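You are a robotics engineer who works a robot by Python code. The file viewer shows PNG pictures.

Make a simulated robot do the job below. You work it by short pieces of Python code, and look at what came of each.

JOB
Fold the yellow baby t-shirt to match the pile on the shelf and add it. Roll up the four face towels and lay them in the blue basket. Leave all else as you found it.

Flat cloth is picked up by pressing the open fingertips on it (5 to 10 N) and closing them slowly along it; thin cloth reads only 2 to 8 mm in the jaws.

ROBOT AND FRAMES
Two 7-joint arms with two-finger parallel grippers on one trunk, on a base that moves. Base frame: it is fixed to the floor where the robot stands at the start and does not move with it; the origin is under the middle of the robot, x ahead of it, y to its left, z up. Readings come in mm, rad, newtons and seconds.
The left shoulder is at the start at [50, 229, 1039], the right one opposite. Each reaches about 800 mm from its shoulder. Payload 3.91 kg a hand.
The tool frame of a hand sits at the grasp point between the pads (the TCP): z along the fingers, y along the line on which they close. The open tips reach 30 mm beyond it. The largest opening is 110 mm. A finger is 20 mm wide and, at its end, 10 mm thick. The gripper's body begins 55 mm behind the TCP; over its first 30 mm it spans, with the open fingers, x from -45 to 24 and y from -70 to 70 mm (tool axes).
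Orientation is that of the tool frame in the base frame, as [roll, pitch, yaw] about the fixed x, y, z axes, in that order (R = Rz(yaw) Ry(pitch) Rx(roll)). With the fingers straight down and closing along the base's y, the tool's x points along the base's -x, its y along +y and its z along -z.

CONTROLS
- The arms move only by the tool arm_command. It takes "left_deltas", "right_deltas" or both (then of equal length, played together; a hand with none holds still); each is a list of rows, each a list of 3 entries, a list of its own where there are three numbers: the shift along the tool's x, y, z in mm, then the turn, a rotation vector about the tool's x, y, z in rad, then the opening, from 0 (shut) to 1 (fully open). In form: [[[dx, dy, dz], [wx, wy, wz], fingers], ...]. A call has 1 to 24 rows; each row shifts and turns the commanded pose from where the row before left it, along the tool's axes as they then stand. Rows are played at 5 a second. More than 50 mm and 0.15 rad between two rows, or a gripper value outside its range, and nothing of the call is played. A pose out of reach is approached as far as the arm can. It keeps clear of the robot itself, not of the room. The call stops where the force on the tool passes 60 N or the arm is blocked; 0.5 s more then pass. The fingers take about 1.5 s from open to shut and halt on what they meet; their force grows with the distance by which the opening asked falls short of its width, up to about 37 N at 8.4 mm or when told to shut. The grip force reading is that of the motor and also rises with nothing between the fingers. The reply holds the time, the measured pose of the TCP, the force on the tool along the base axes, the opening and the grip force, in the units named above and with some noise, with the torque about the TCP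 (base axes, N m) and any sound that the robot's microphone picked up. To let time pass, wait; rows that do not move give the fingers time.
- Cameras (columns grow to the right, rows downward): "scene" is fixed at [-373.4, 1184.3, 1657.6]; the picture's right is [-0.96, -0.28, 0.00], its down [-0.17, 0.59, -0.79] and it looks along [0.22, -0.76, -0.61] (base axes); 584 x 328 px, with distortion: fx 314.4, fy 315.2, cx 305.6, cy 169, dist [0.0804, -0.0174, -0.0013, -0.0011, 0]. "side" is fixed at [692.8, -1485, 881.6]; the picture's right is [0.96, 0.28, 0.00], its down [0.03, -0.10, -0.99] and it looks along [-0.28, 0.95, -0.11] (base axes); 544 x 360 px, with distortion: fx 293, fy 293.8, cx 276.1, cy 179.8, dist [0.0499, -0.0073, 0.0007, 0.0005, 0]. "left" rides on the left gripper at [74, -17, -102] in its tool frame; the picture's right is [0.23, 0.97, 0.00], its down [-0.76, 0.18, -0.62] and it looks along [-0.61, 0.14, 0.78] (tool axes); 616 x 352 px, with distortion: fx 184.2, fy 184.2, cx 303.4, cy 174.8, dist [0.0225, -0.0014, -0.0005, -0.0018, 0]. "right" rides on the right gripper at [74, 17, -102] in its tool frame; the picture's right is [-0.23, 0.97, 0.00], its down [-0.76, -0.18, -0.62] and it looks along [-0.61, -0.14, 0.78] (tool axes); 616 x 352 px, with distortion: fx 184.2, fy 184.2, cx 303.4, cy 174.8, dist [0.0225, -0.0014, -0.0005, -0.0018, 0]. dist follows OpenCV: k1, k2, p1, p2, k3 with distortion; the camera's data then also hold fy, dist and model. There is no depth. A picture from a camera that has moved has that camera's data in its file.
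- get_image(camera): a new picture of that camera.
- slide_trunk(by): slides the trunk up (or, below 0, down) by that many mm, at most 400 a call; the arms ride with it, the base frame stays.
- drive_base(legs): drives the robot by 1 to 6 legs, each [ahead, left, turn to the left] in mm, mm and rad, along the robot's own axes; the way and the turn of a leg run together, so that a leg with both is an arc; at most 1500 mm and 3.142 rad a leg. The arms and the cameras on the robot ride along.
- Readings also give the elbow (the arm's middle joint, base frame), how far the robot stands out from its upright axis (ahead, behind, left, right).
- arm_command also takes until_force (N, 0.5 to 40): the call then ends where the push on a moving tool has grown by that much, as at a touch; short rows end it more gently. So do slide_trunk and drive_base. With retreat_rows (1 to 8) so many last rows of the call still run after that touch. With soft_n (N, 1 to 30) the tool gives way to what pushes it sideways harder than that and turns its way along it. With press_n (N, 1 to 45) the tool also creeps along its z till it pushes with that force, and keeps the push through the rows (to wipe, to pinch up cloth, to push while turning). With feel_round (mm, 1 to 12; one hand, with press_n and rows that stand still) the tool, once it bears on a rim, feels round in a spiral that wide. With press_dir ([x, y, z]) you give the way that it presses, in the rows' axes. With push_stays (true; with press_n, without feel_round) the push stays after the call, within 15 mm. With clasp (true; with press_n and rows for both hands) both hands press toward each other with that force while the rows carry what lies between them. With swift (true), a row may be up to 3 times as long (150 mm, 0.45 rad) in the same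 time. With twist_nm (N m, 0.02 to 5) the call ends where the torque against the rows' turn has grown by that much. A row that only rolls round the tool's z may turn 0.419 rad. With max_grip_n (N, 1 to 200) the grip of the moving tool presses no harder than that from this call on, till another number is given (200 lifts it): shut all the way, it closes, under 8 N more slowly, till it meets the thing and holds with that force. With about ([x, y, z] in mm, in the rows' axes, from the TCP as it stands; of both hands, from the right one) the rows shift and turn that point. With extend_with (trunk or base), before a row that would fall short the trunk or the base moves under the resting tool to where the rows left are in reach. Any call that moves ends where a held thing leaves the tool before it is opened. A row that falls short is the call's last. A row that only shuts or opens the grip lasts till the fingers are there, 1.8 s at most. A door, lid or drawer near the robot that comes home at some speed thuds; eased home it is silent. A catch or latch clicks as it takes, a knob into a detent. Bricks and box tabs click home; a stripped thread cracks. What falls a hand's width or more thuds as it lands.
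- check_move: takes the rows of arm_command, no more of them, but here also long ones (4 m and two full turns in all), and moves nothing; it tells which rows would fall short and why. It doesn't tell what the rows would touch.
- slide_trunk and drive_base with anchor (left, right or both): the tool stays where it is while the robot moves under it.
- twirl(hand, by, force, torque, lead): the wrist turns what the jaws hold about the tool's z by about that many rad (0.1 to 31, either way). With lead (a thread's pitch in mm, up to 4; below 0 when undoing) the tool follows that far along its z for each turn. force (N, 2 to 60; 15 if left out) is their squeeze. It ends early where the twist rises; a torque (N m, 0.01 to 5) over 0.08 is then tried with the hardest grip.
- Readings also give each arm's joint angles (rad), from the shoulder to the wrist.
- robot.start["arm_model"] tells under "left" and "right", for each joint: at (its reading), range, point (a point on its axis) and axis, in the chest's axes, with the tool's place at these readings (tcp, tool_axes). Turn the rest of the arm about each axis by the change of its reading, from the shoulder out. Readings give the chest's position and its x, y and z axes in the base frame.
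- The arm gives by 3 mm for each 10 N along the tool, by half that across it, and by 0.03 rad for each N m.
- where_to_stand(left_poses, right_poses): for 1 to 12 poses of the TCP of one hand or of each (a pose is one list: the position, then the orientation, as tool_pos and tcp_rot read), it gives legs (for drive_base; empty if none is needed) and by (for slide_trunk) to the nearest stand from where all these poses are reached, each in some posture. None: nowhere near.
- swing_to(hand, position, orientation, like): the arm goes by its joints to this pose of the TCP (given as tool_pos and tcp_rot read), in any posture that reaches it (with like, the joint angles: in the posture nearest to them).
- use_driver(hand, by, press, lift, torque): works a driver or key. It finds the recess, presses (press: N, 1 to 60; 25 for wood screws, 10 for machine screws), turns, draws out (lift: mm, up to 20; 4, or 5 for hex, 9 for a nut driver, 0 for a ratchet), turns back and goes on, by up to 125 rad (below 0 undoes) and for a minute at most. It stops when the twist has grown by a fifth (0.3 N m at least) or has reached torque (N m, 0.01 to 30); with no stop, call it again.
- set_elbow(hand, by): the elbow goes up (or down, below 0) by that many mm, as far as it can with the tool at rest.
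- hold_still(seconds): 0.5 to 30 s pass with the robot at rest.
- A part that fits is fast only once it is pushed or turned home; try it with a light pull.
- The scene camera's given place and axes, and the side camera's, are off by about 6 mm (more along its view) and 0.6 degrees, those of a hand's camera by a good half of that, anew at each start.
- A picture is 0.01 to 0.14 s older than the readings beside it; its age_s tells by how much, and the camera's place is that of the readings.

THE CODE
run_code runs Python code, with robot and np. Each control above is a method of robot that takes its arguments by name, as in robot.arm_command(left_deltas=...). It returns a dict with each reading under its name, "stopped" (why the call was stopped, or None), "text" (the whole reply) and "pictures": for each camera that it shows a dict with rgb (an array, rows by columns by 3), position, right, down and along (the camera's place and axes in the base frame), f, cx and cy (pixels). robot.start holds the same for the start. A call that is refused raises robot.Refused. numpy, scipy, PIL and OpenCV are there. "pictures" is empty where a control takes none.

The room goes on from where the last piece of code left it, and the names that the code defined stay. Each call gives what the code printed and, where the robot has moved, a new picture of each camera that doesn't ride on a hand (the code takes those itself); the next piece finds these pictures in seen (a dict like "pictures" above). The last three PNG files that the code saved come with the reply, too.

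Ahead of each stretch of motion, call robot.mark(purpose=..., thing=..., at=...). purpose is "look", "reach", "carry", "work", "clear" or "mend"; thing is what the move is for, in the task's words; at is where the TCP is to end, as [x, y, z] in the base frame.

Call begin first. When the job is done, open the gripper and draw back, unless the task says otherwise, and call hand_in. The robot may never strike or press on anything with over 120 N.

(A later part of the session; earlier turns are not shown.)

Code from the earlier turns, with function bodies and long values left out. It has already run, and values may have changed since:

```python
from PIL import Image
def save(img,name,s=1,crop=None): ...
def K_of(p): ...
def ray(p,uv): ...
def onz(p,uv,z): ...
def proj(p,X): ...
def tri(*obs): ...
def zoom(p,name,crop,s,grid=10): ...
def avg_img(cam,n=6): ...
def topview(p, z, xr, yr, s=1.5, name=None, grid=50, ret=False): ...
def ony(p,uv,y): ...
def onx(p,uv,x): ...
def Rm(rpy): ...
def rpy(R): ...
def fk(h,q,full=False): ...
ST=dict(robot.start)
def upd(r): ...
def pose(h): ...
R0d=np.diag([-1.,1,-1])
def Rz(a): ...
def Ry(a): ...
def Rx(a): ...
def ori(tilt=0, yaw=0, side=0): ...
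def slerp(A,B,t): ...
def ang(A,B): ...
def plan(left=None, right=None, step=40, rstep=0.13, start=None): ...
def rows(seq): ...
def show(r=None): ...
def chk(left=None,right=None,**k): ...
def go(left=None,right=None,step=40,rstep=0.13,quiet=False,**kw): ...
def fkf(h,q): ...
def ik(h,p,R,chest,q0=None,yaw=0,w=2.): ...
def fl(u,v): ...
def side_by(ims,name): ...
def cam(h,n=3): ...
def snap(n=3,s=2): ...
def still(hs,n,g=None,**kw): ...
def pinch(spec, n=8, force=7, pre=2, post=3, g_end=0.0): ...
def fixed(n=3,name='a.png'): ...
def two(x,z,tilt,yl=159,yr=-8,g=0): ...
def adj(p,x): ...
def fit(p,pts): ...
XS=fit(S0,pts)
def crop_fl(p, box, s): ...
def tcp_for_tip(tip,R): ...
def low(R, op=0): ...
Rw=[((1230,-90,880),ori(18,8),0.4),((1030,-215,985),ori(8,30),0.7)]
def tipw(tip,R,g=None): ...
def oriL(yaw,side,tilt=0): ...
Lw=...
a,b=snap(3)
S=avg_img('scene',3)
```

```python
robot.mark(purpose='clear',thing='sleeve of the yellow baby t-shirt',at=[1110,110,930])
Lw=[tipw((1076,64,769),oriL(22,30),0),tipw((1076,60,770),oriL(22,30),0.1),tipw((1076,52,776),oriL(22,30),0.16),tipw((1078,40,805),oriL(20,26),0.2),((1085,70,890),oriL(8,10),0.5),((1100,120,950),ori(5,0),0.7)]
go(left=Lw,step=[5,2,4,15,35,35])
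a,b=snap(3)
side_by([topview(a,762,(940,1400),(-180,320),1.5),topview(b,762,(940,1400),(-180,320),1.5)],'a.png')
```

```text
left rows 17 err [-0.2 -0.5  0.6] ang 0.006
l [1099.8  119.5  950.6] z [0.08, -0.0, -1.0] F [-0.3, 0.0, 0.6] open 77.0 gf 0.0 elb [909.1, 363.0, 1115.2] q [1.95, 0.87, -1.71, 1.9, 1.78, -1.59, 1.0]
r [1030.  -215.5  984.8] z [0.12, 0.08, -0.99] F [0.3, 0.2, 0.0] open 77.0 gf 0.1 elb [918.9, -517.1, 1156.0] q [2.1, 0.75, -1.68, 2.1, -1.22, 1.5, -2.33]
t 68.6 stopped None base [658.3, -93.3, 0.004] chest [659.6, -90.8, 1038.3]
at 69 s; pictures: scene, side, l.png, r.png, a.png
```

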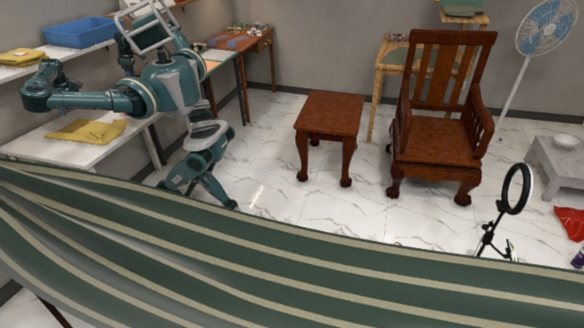

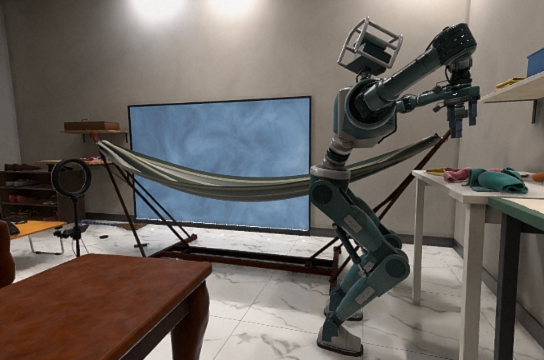

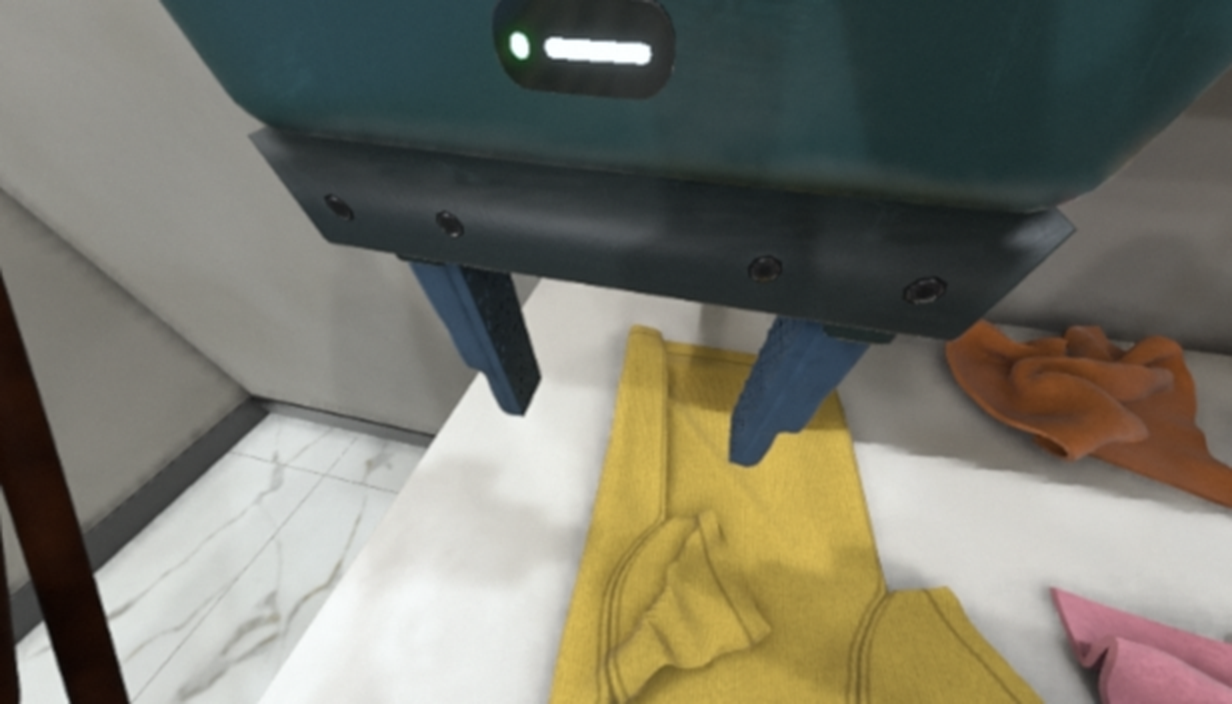

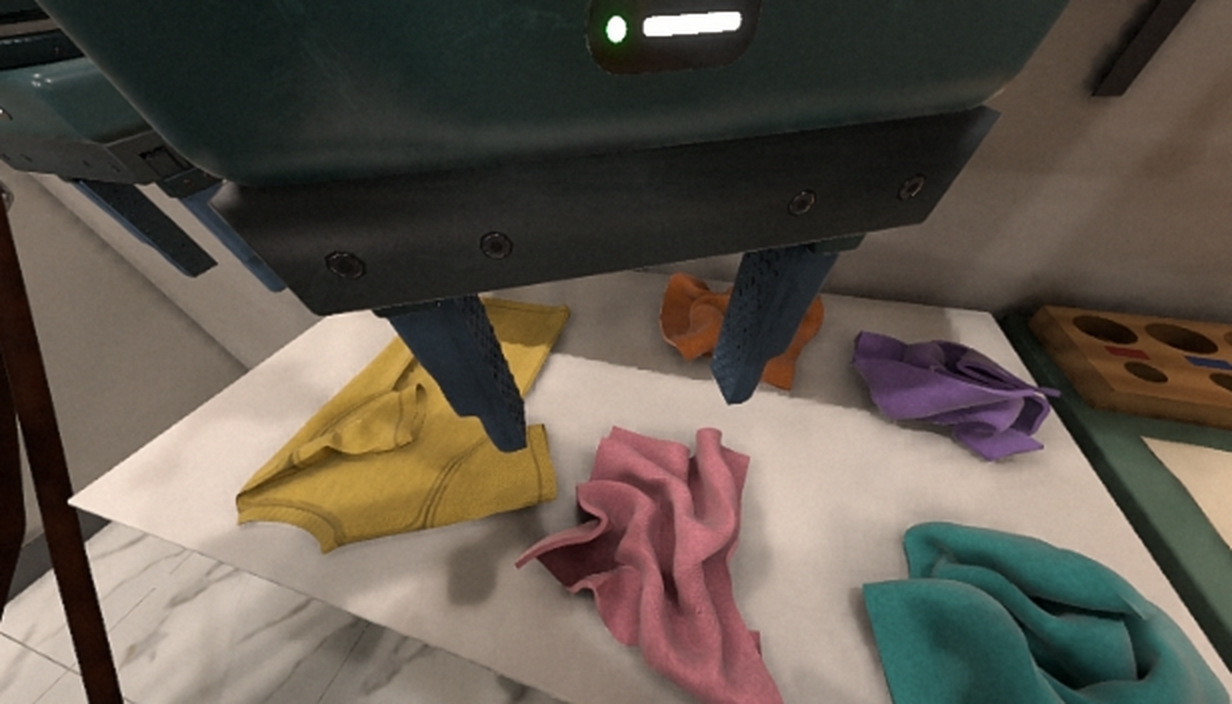

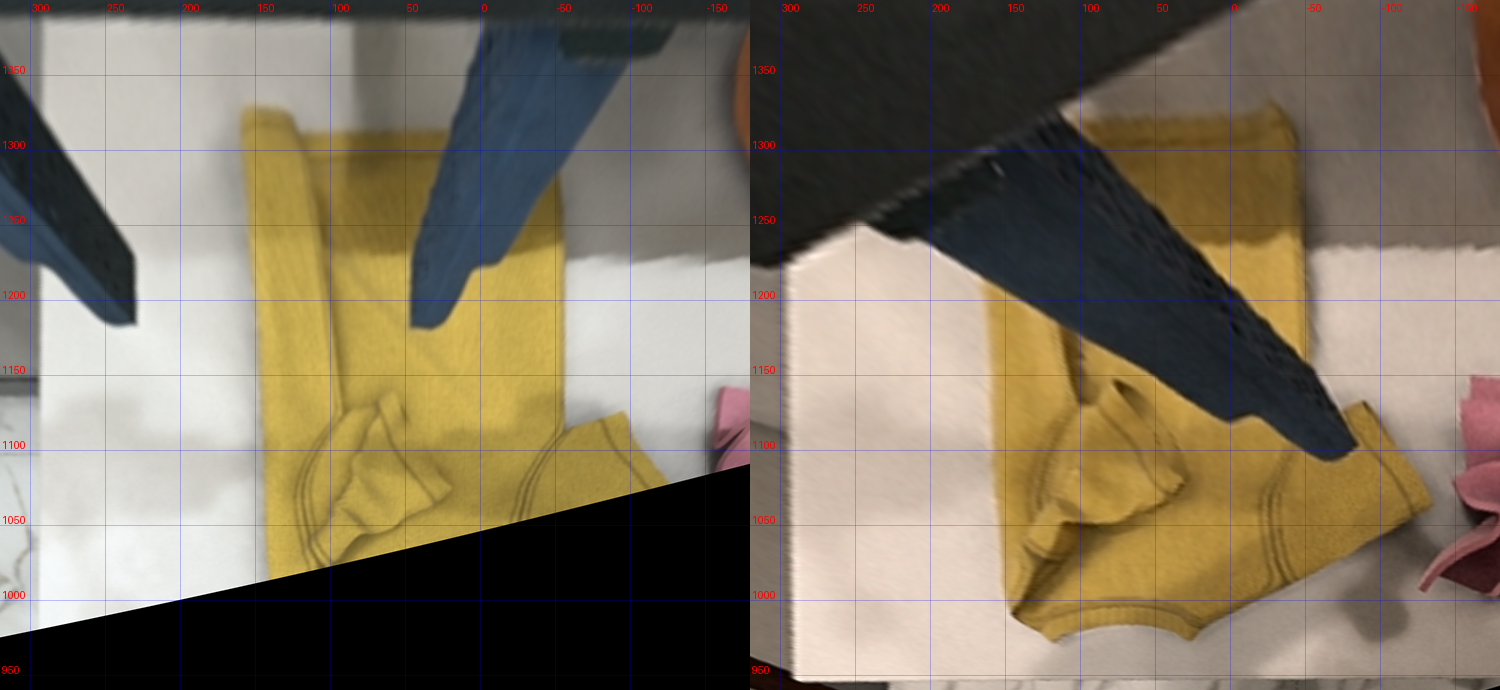

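```python
robot.mark(purpose='reach',thing='sleeve of the yellow baby t-shirt',at=[1073,-109,790])
Lw=[((1085,10,915),ori(3,12),0.4),((1066,-103,850),ori(0,25),0.2)]
Rw=[((1020,-300,1000),ori(12,40),0.8),((1010,-350,1000),ori(15,50),0.9)]
chk(left=Lw,right=Rw)
go(left=Lw,right=Rw,step=40)
a,b=snap(3)
side_by([topview(a,758,(980,1180),(-180,20),3.5,grid=20),topview(b,758,(940,1400),(-180,320),1.5)],'a.png')
```

```text
every row is in reach
left rows 7 err [ 1.1  0.1 -0.1] ang 0.007
right rows 7 err [0.1 0.1 0.8] ang 0.004
l [1067.1 -102.9  849.9] z [0.0, 0.0, -1.0] F [-0.2, 0.1, 0.5] open 22.2 gf 0.0 elb [1011.1, 187.8, 1092.1] q [1.76, 0.22, -1.78, 1.7, 1.73, -1.39, 1.89]
r [1010.1 -349.9 1000.8] z [0.17, 0.19, -0.97] F [0.5, 0.1, 0.2] open 99.0 gf 0.1 elb [818.0, -610.1, 1062.1] q [1.71, 1.27, -1.17, 2.2, -1.24, 1.71, -3.01]
t 70.7 stopped None base [658.3, -93.3, 0.004] chest [659.1, -90.7, 1039.2]
at 71 s; pictures: scene, side, l.png, r.png, a.png
```

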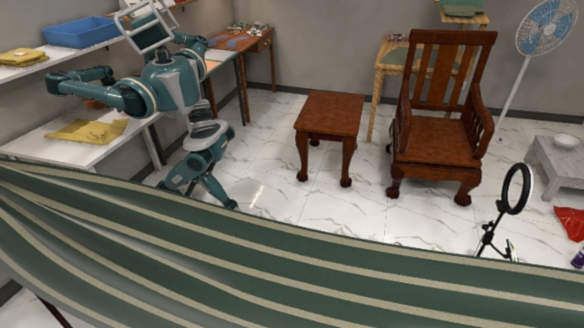

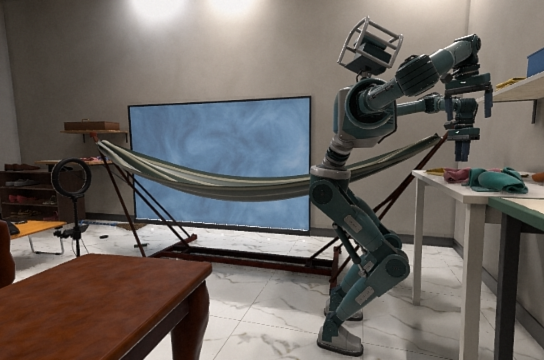

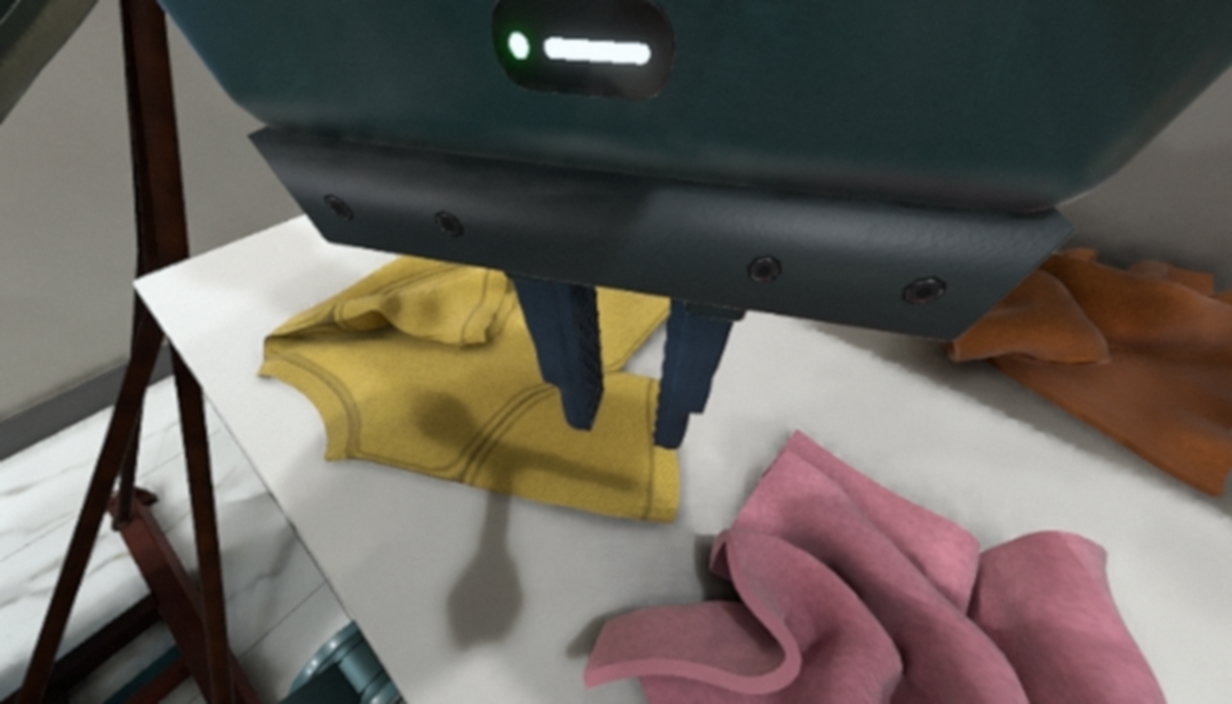

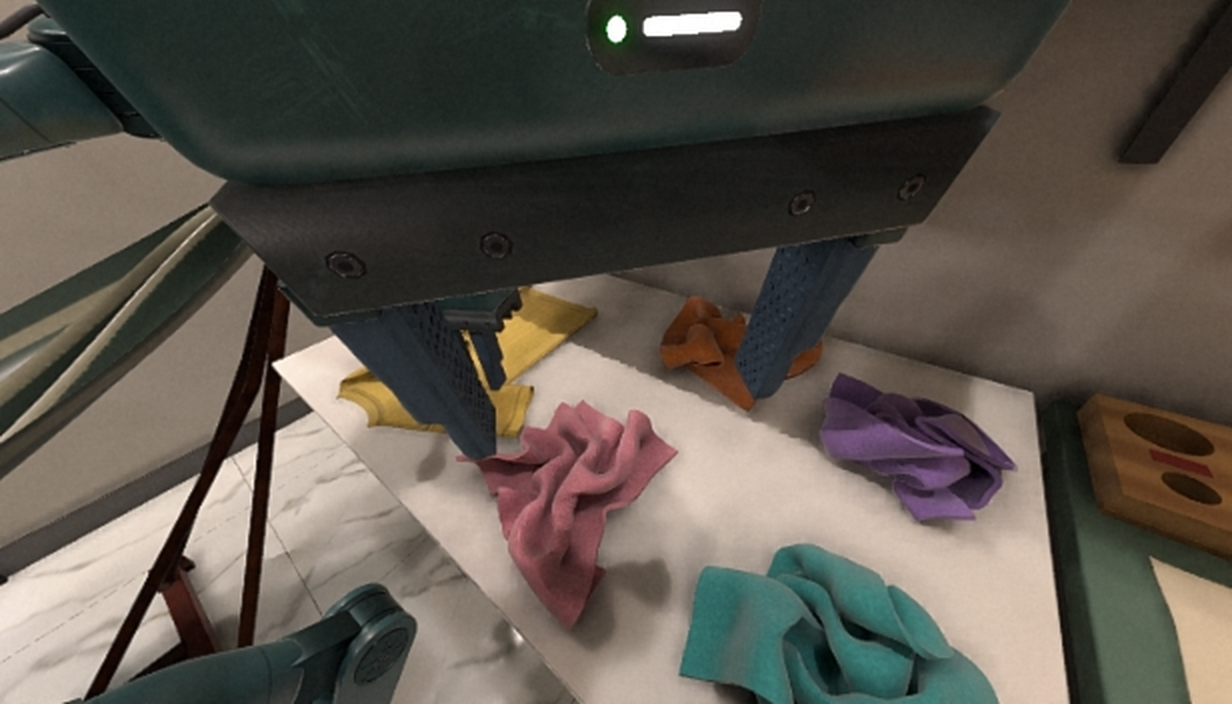

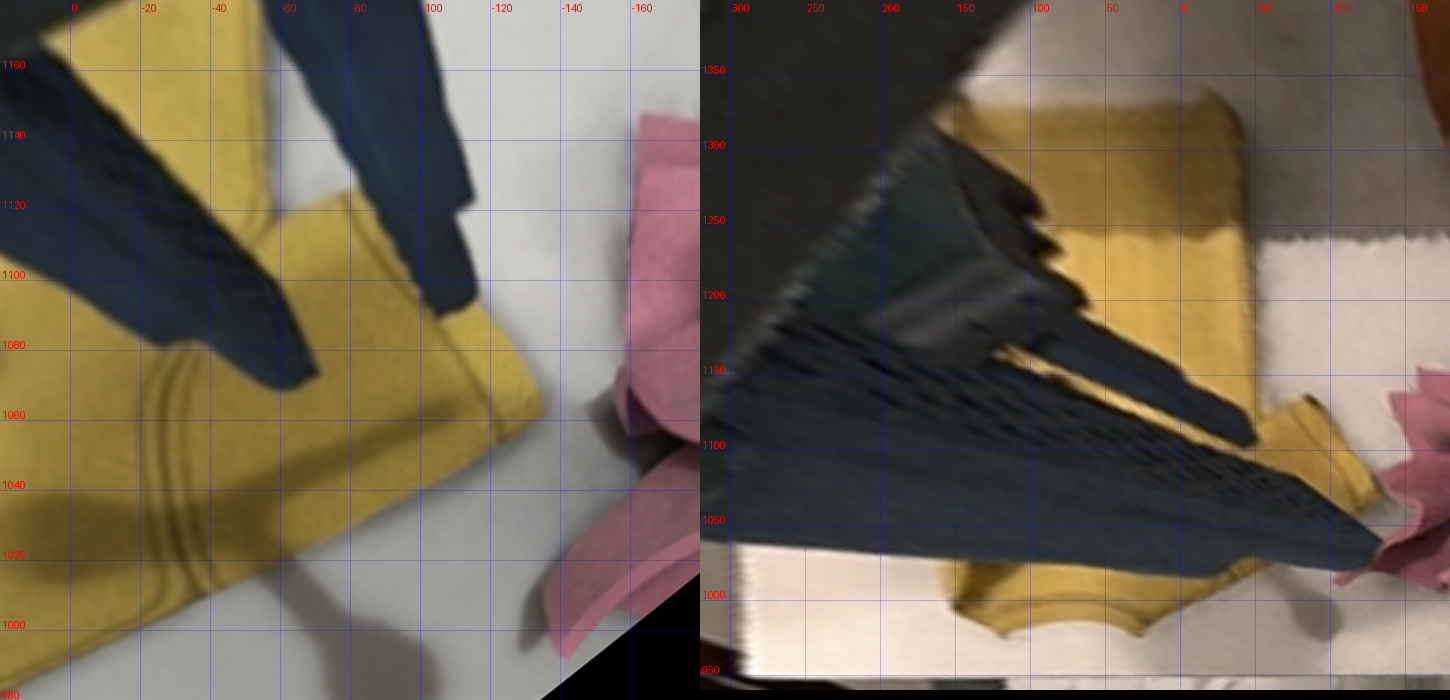

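```python
robot.mark(purpose='work',thing='sleeve of the yellow baby t-shirt',at=[1066,107,800])
go(left=[((1078,-105,791),ori(0,27),0.2)],step=20,quiet=True)
r=pinch({'left':9},n=5,force=7,pre=5,post=4)
if ST['left_opening']>1.0:
    Lw=[tipw((1074,-92,772),oriL(26,0)),tipw((1073,-73,803),oriL(19,-3)),tipw((1072,-38,827),oriL(8,-9)),tipw((1070,8,833),oriL(-3,-16)),tipw((1068,55,812),oriL(-15,-23)),tipw((1066,90,782),oriL(-25,-30))]
    go(left=Lw,step=17)
a,b=snap(3);S=avg_img('scene',3)
side_by([topview(adj(S,XS),762,(940,1400),(-180,320),1.5),topview(b,762,(940,1400),(-180,320),1.5)],'a.png')
```

```text
l [1074.2  -98.2  785.9] z [0.0, -0.0, -1.0] F [0.2, -1.5, 6.8] open 2.2 gf 36.8 elb [1015.1, 185.0, 1059.1] q [1.66, 0.21, -1.87, 1.67, 1.63, -1.28, 1.9]
r [1010.1 -349.5 1000.9] z [0.16, 0.19, -0.97] F [0.3, -0.2, 0.2] open 99.0 gf 0.1 elb [820.0, -609.0, 1061.0] q [1.71, 1.26, -1.17, 2.19, -1.24, 1.72, -3.01]
t 74.6 stopped None base [658.3, -93.3, 0.004] chest [659.1, -90.7, 1037.3]
left rows 18 err [-0.5  1.4 -2.8] ang 0.009
l [1065.5  106.4  805.2] z [0.0, -0.5, -0.87] F [-0.1, -0.2, 0.7] open 2.2 gf 37.2 elb [856.9, 411.1, 1023.9] q [1.51, 1.13, -1.72, 1.98, 1.85, -1.02, 0.29]
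r [1010.3 -349.5 1000.7] z [0.16, 0.19, -0.97] F [0.4, 0.0, 0.1] open 99.0 gf 0.2 elb [819.9, -609.0, 1060.0] q [1.72, 1.26, -1.17, 2.19, -1.24, 1.72, -3.01]
t 78.8 stopped None base [658.4, -93.3, 0.004] chest [659.4, -90.9, 1036.4]
at 79 s; pictures: scene, side, l.png, r.png, a.png
```

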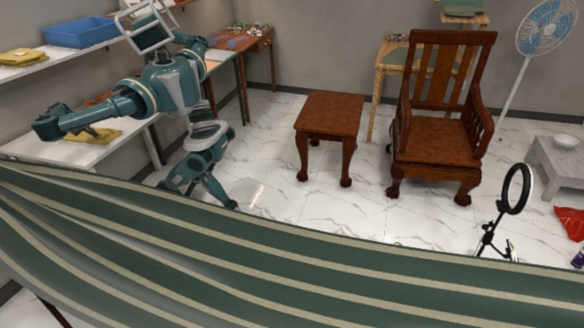

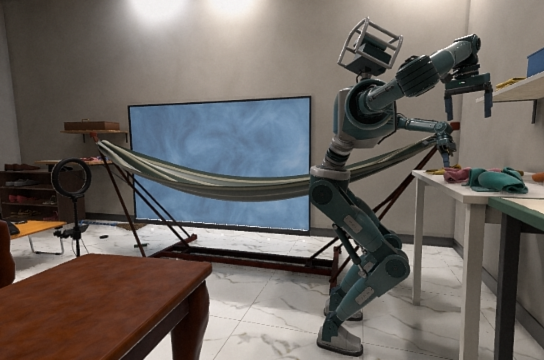

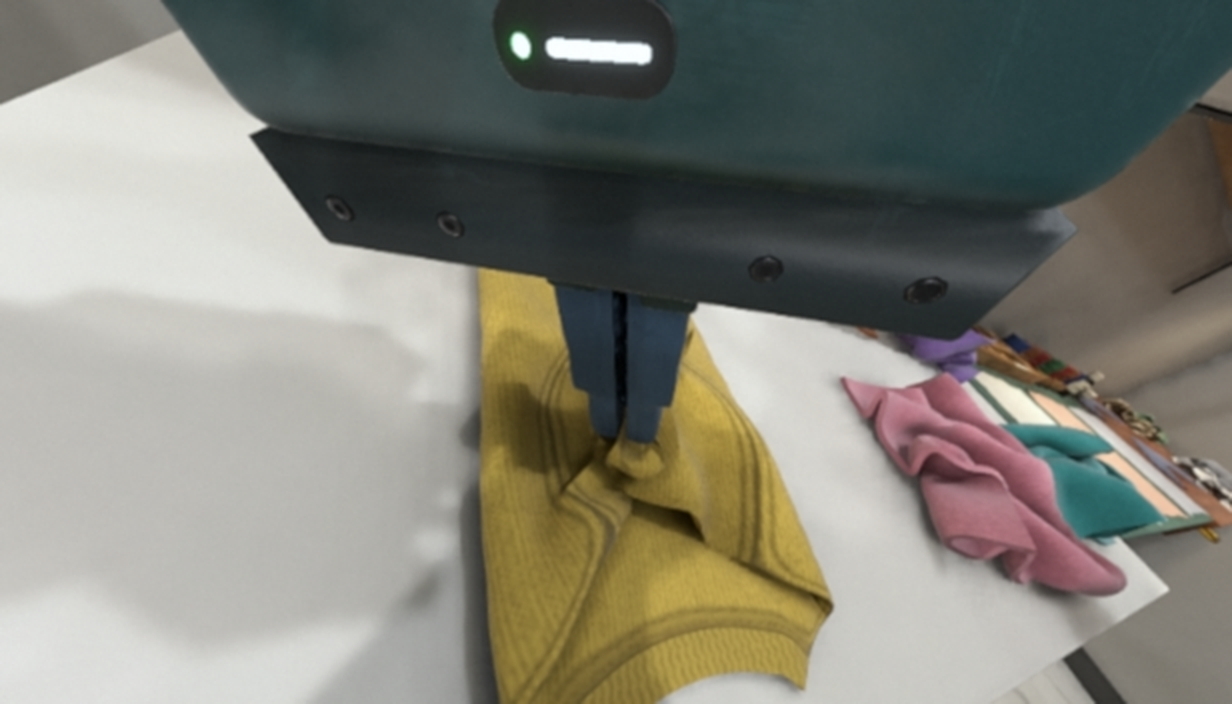

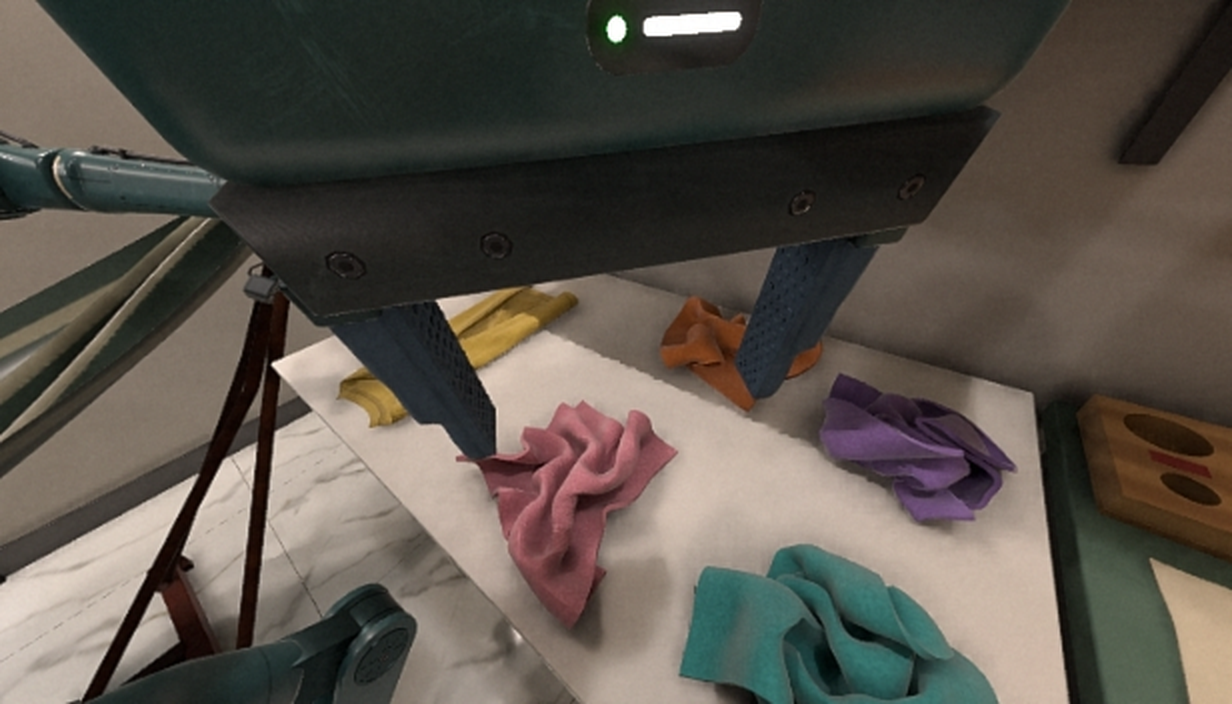

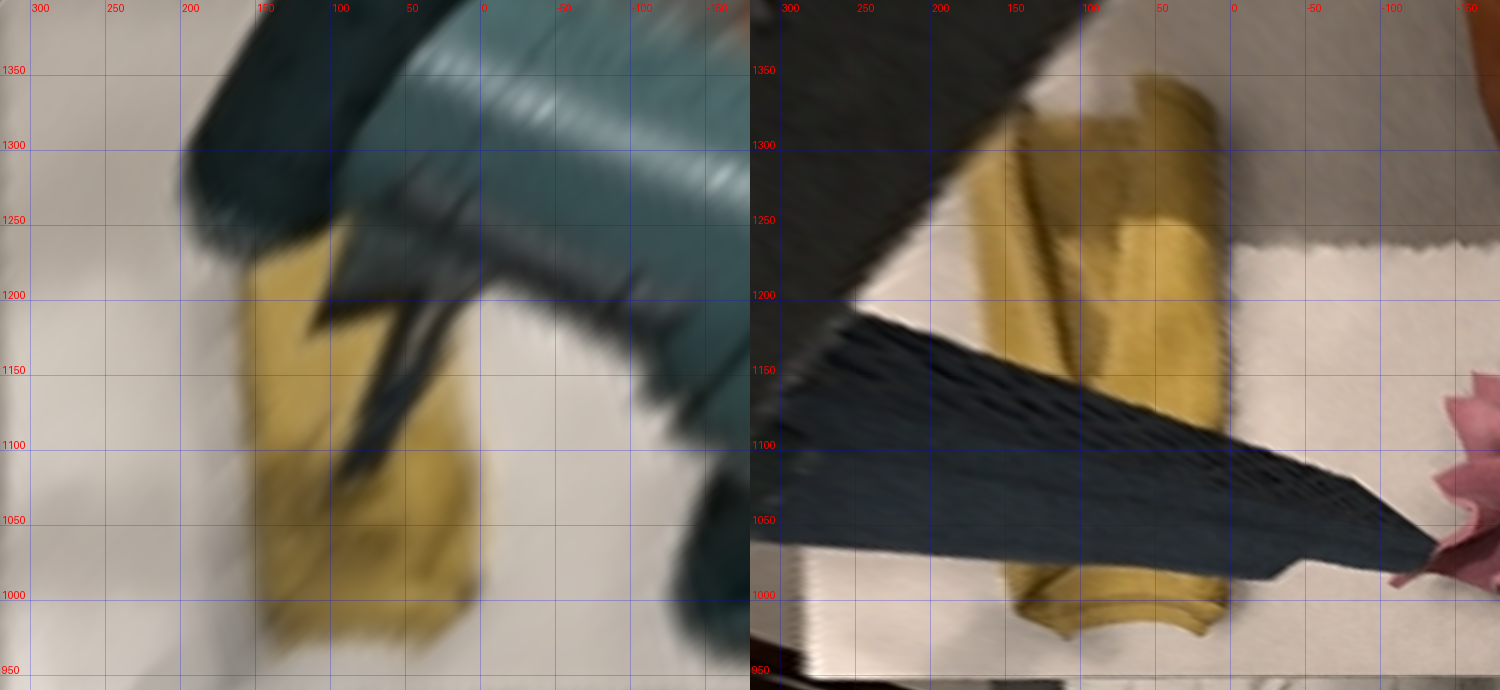

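```python
robot.mark(purpose='clear',thing='sleeve of the yellow baby t-shirt',at=[1080,85,960])
Lw=[tipw((1066,94,777),oriL(-25,-30),0),tipw((1066,98,778),oriL(-25,-30),0.1),tipw((1066,106,784),oriL(-25,-30),0.16),tipw((1068,118,812),oriL(-22,-26),0.2),((1070,110,895),oriL(-8,-10),0.55),((1070,90,955),ori(0,0),0.85)]
go(left=Lw,step=[5,2,4,15,35,35])
a=cam('left',4);save(a['rgb'][::-1,::-1],'l.png',2)
topview(a,765,(940,1400),(-80,240),2.2,'a.png',grid=20)
```

```text
left rows 15 err [0.2 0.4 0.8] ang 0.003
l [1070.2   90.4  955.8] z [-0.0, -0.0, -1.0] F [-0.2, 0.4, 0.6] open 93.9 gf 0.1 elb [922.0, 349.9, 1116.9] q [1.93, 0.81, -1.66, 1.93, 1.87, -1.65, 1.12]
r [1010.4 -349.3 1000.6] z [0.16, 0.19, -0.97] F [0.0, -0.1, -0.1] open 99.0 gf 0.1 elb [819.0, -609.0, 1061.9] q [1.71, 1.26, -1.17, 2.2, -1.24, 1.71, -3.01]
t 82.4 stopped None base [658.3, -93.3, 0.004] chest [659.5, -90.7, 1038.2]
at 82 s; pictures: scene, side, l.png, a.png
```

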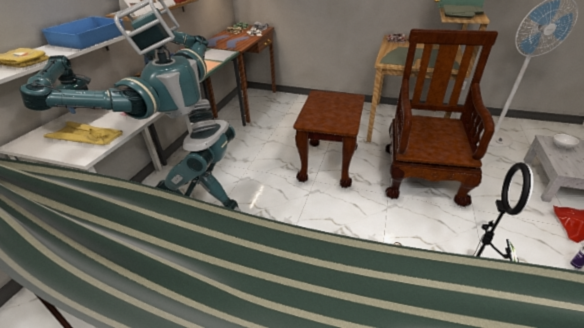

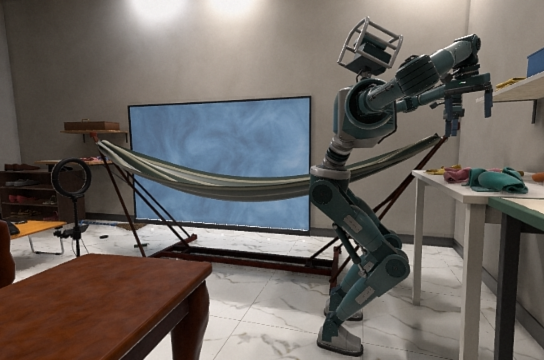

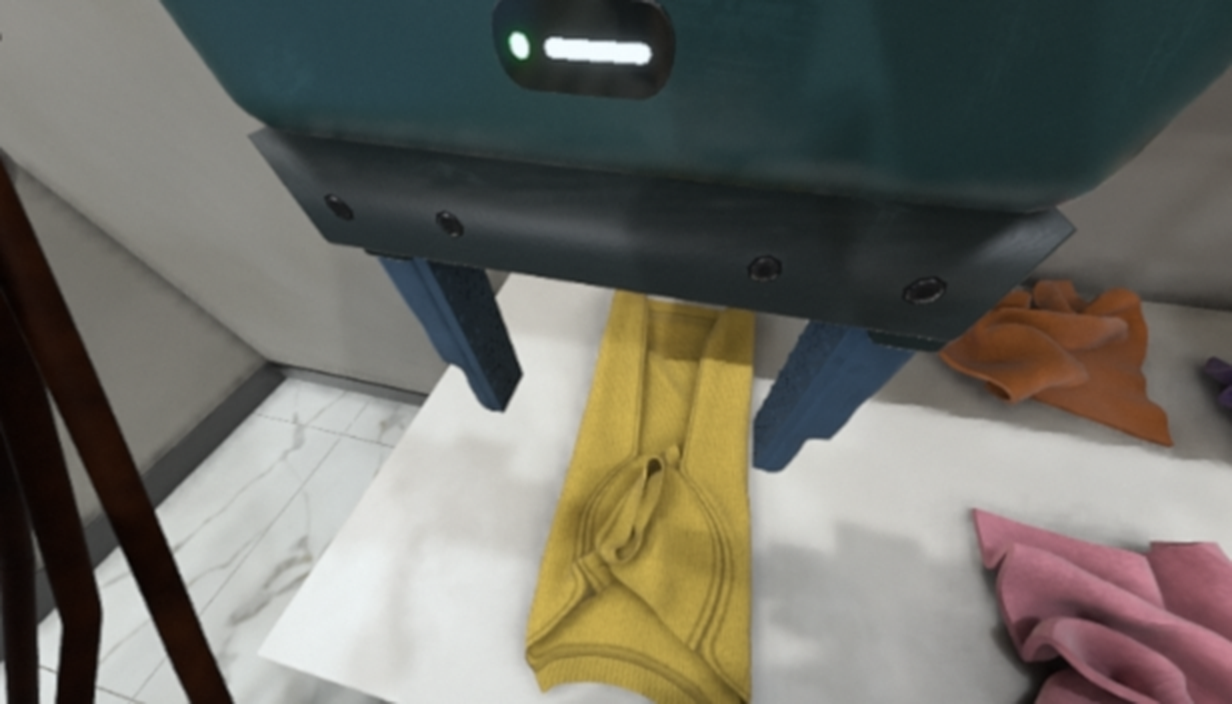

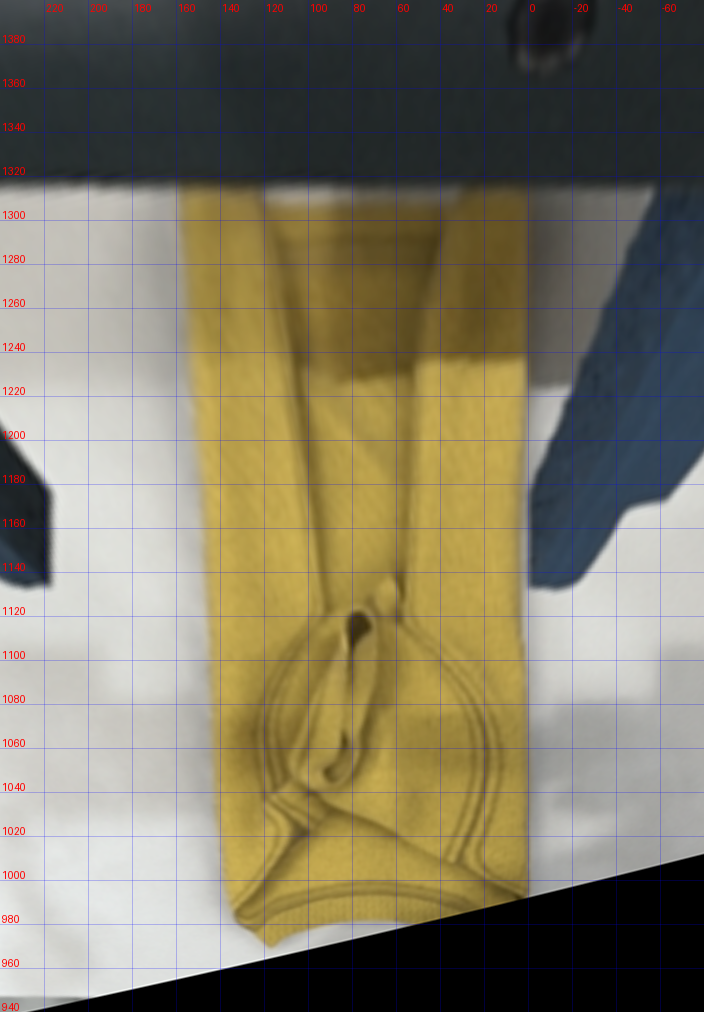

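```python
b=cam('right',4);S=avg_img('scene',6);D=avg_img('side',6)
side_by([crop_fl(b,(320,260,620,460),5),Image.fromarray(S['rgb']).crop((40,110,130,150)).resize((900,400),Image.BICUBIC)],'a.png')
zoom(D,'b.png',(420,150,520,200),12)
def Ryw(a,R): return Ry(-a)@R
RL=ori(35,-45);RR=ori(35,45)
for rot in (0,15,25):
    Lw=[tipw((1300,138,757),RL,0),tipw((1150,135,900),Ryw(rot/2,RL)),tipw((1010,130,790),Ryw(rot,RL))]
    Rw=[tipw((1300,20,757),RR,0),tipw((1150,17,900),Ryw(rot/2,RR)),tipw((1010,12,790),Ryw(rot,RR))]
    print(rot);chk(left=Lw,right=Rw)
```

```text
0
every row is in reach
15
left hand would fall short: row 3 (row 3: joint 4 at its end (1 is at the shoulder); short by 32.0 mm and 0.017 rad; the last pose is in reach with the trunk moved by 50.0 mm; with extend_with the robot looks for a place from which the rows are in reach)
25
left hand would fall short: row 3 (row 3: joint 4 at its end (1 is at the shoulder); short by 54.0 mm and 0.07 rad; the last pose is in reach with the trunk moved by 50.0 mm; with extend_with the robot looks for a place from which the rows are in reach)
at 82 s; pictures: scene, side, a.png, b.png
```

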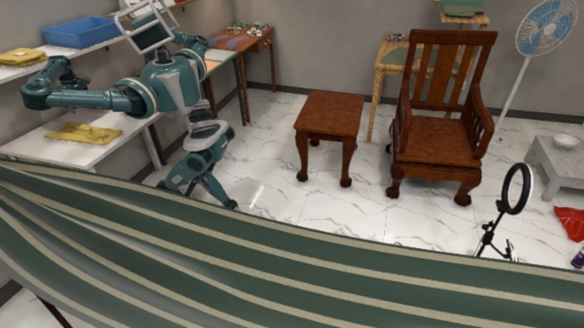

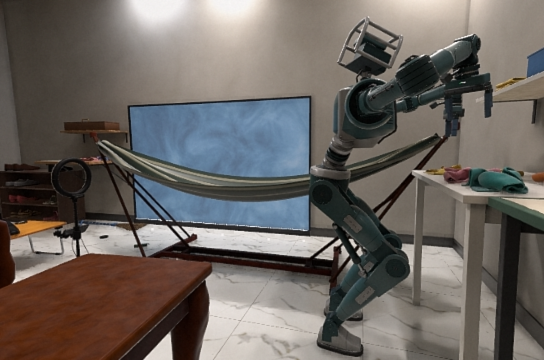

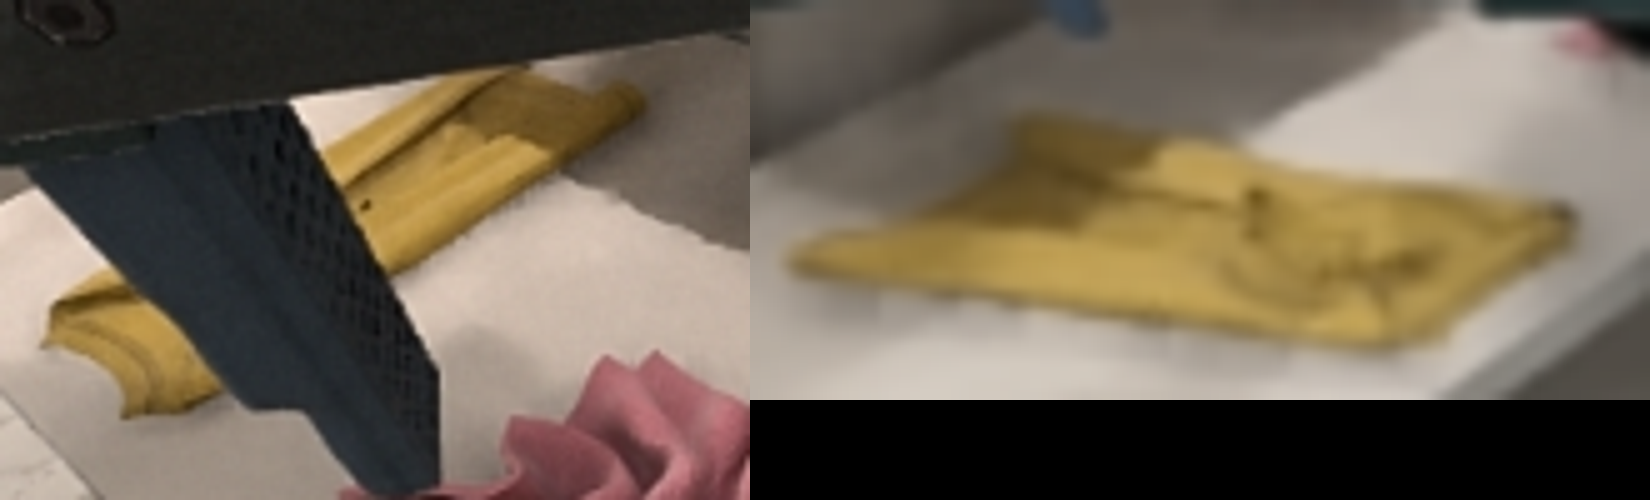

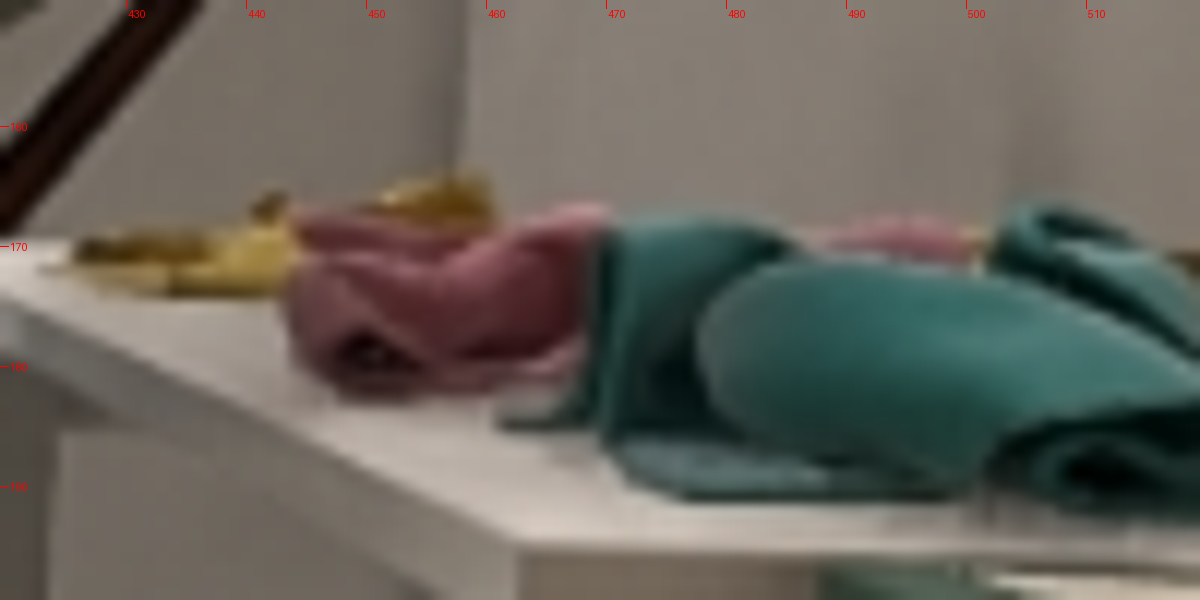

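```python
robot.mark(purpose='work',thing='sleeve of the yellow baby t-shirt',at=[1092,125,805])
Lw=[((1085,45,880),ori(0,-30),0.3),((1090,28,818),ori(0,-45),0.22),((1092,70,811),ori(0,-45)),((1094,122,803),ori(0,-45)),((1098,130,835),ori(3,-45))]
go(left=Lw,step=[35,25,12,12,16])
robot.mark(purpose='reach',thing='hem of the yellow baby t-shirt',at=[1288,150,785])
Lw=[((1170,150,870),ori(20,-45),0.2),tipw((1280,146,815),RL,0.2)]
Rw=[((1140,-150,930),ori(25,45),0.5),tipw((1280,10,815),RR,0.2)]
chk(left=Lw,right=Rw)
D=avg_img('side',4);zoom(D,'b.png',(420,150,520,200),12)
```

```text
left rows 20 err [-0.9 -0.3 -0.5] ang 0.005
l [1097.1  129.7  834.5] z [0.04, -0.04, -1.0] F [-0.1, 0.1, 0.7] open 24.6 gf 0.0 elb [908.9, 375.2, 1056.0] q [1.68, 0.93, -1.75, 1.92, 1.59, -1.41, 0.2]
r [1010.2 -349.4 1000.8] z [0.16, 0.19, -0.97] F [0.6, -0.1, 0.2] open 99.0 gf 0.1 elb [819.0, -609.0, 1061.9] q [1.71, 1.26, -1.17, 2.2, -1.24, 1.71, -3.01]
t 86.7 stopped None base [658.3, -93.3, 0.004] chest [659.3, -90.8, 1038.3]
every row is in reach
at 87 s; pictures: scene, side, b.png
```

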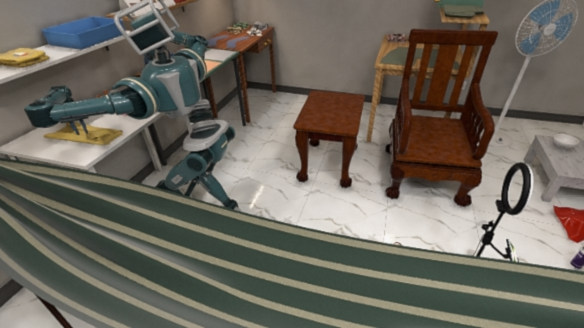

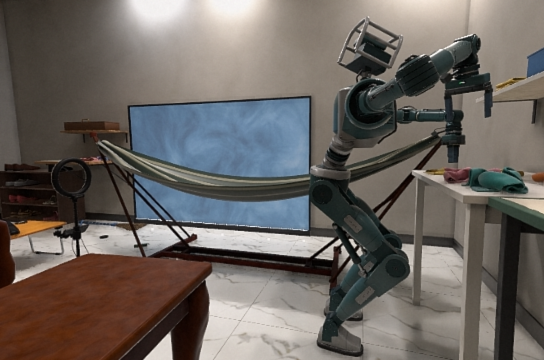

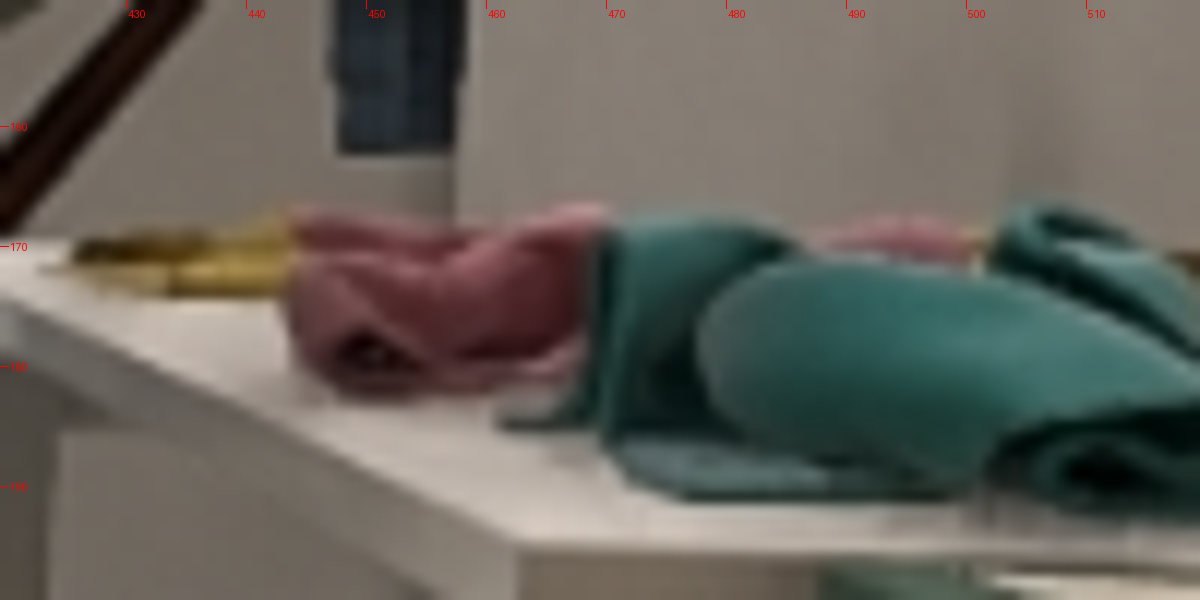

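```python
go(left=Lw,right=Rw,step=42)
a,b=snap(3)
side_by([topview(a,765,(1180,1380),(-20,200),3.4,grid=20),topview(b,765,(1180,1380),(-20,200),3.4,grid=20)],'a.png')
```

```text
left rows 12 err [ 0.8  0.  -0.4] ang 0.002
right rows 12 err [-0.5  0.5  0.6] ang 0.005
l [1268.6  158.2  839.2] z [0.4, -0.41, -0.82] F [0.0, -0.1, -0.1] open 21.6 gf 0.1 elb [921.0, 364.1, 1021.0] q [1.5, 0.88, -1.6, 1.39, 1.74, -0.9, -0.35]
r [1267.3   -1.7  840.2] z [0.41, 0.41, -0.82] F [0.5, 0.4, 0.6] open 22.2 gf 0.1 elb [1016.9, -325.0, 992.0] q [1.42, 0.08, -1.45, 1.12, -1.92, 1.0, -2.86]
t 89.6 stopped None base [658.3, -93.3, 0.004] chest [659.4, -90.9, 1037.2]
at 90 s; pictures: scene, side, l.png, r.png, a.png
```

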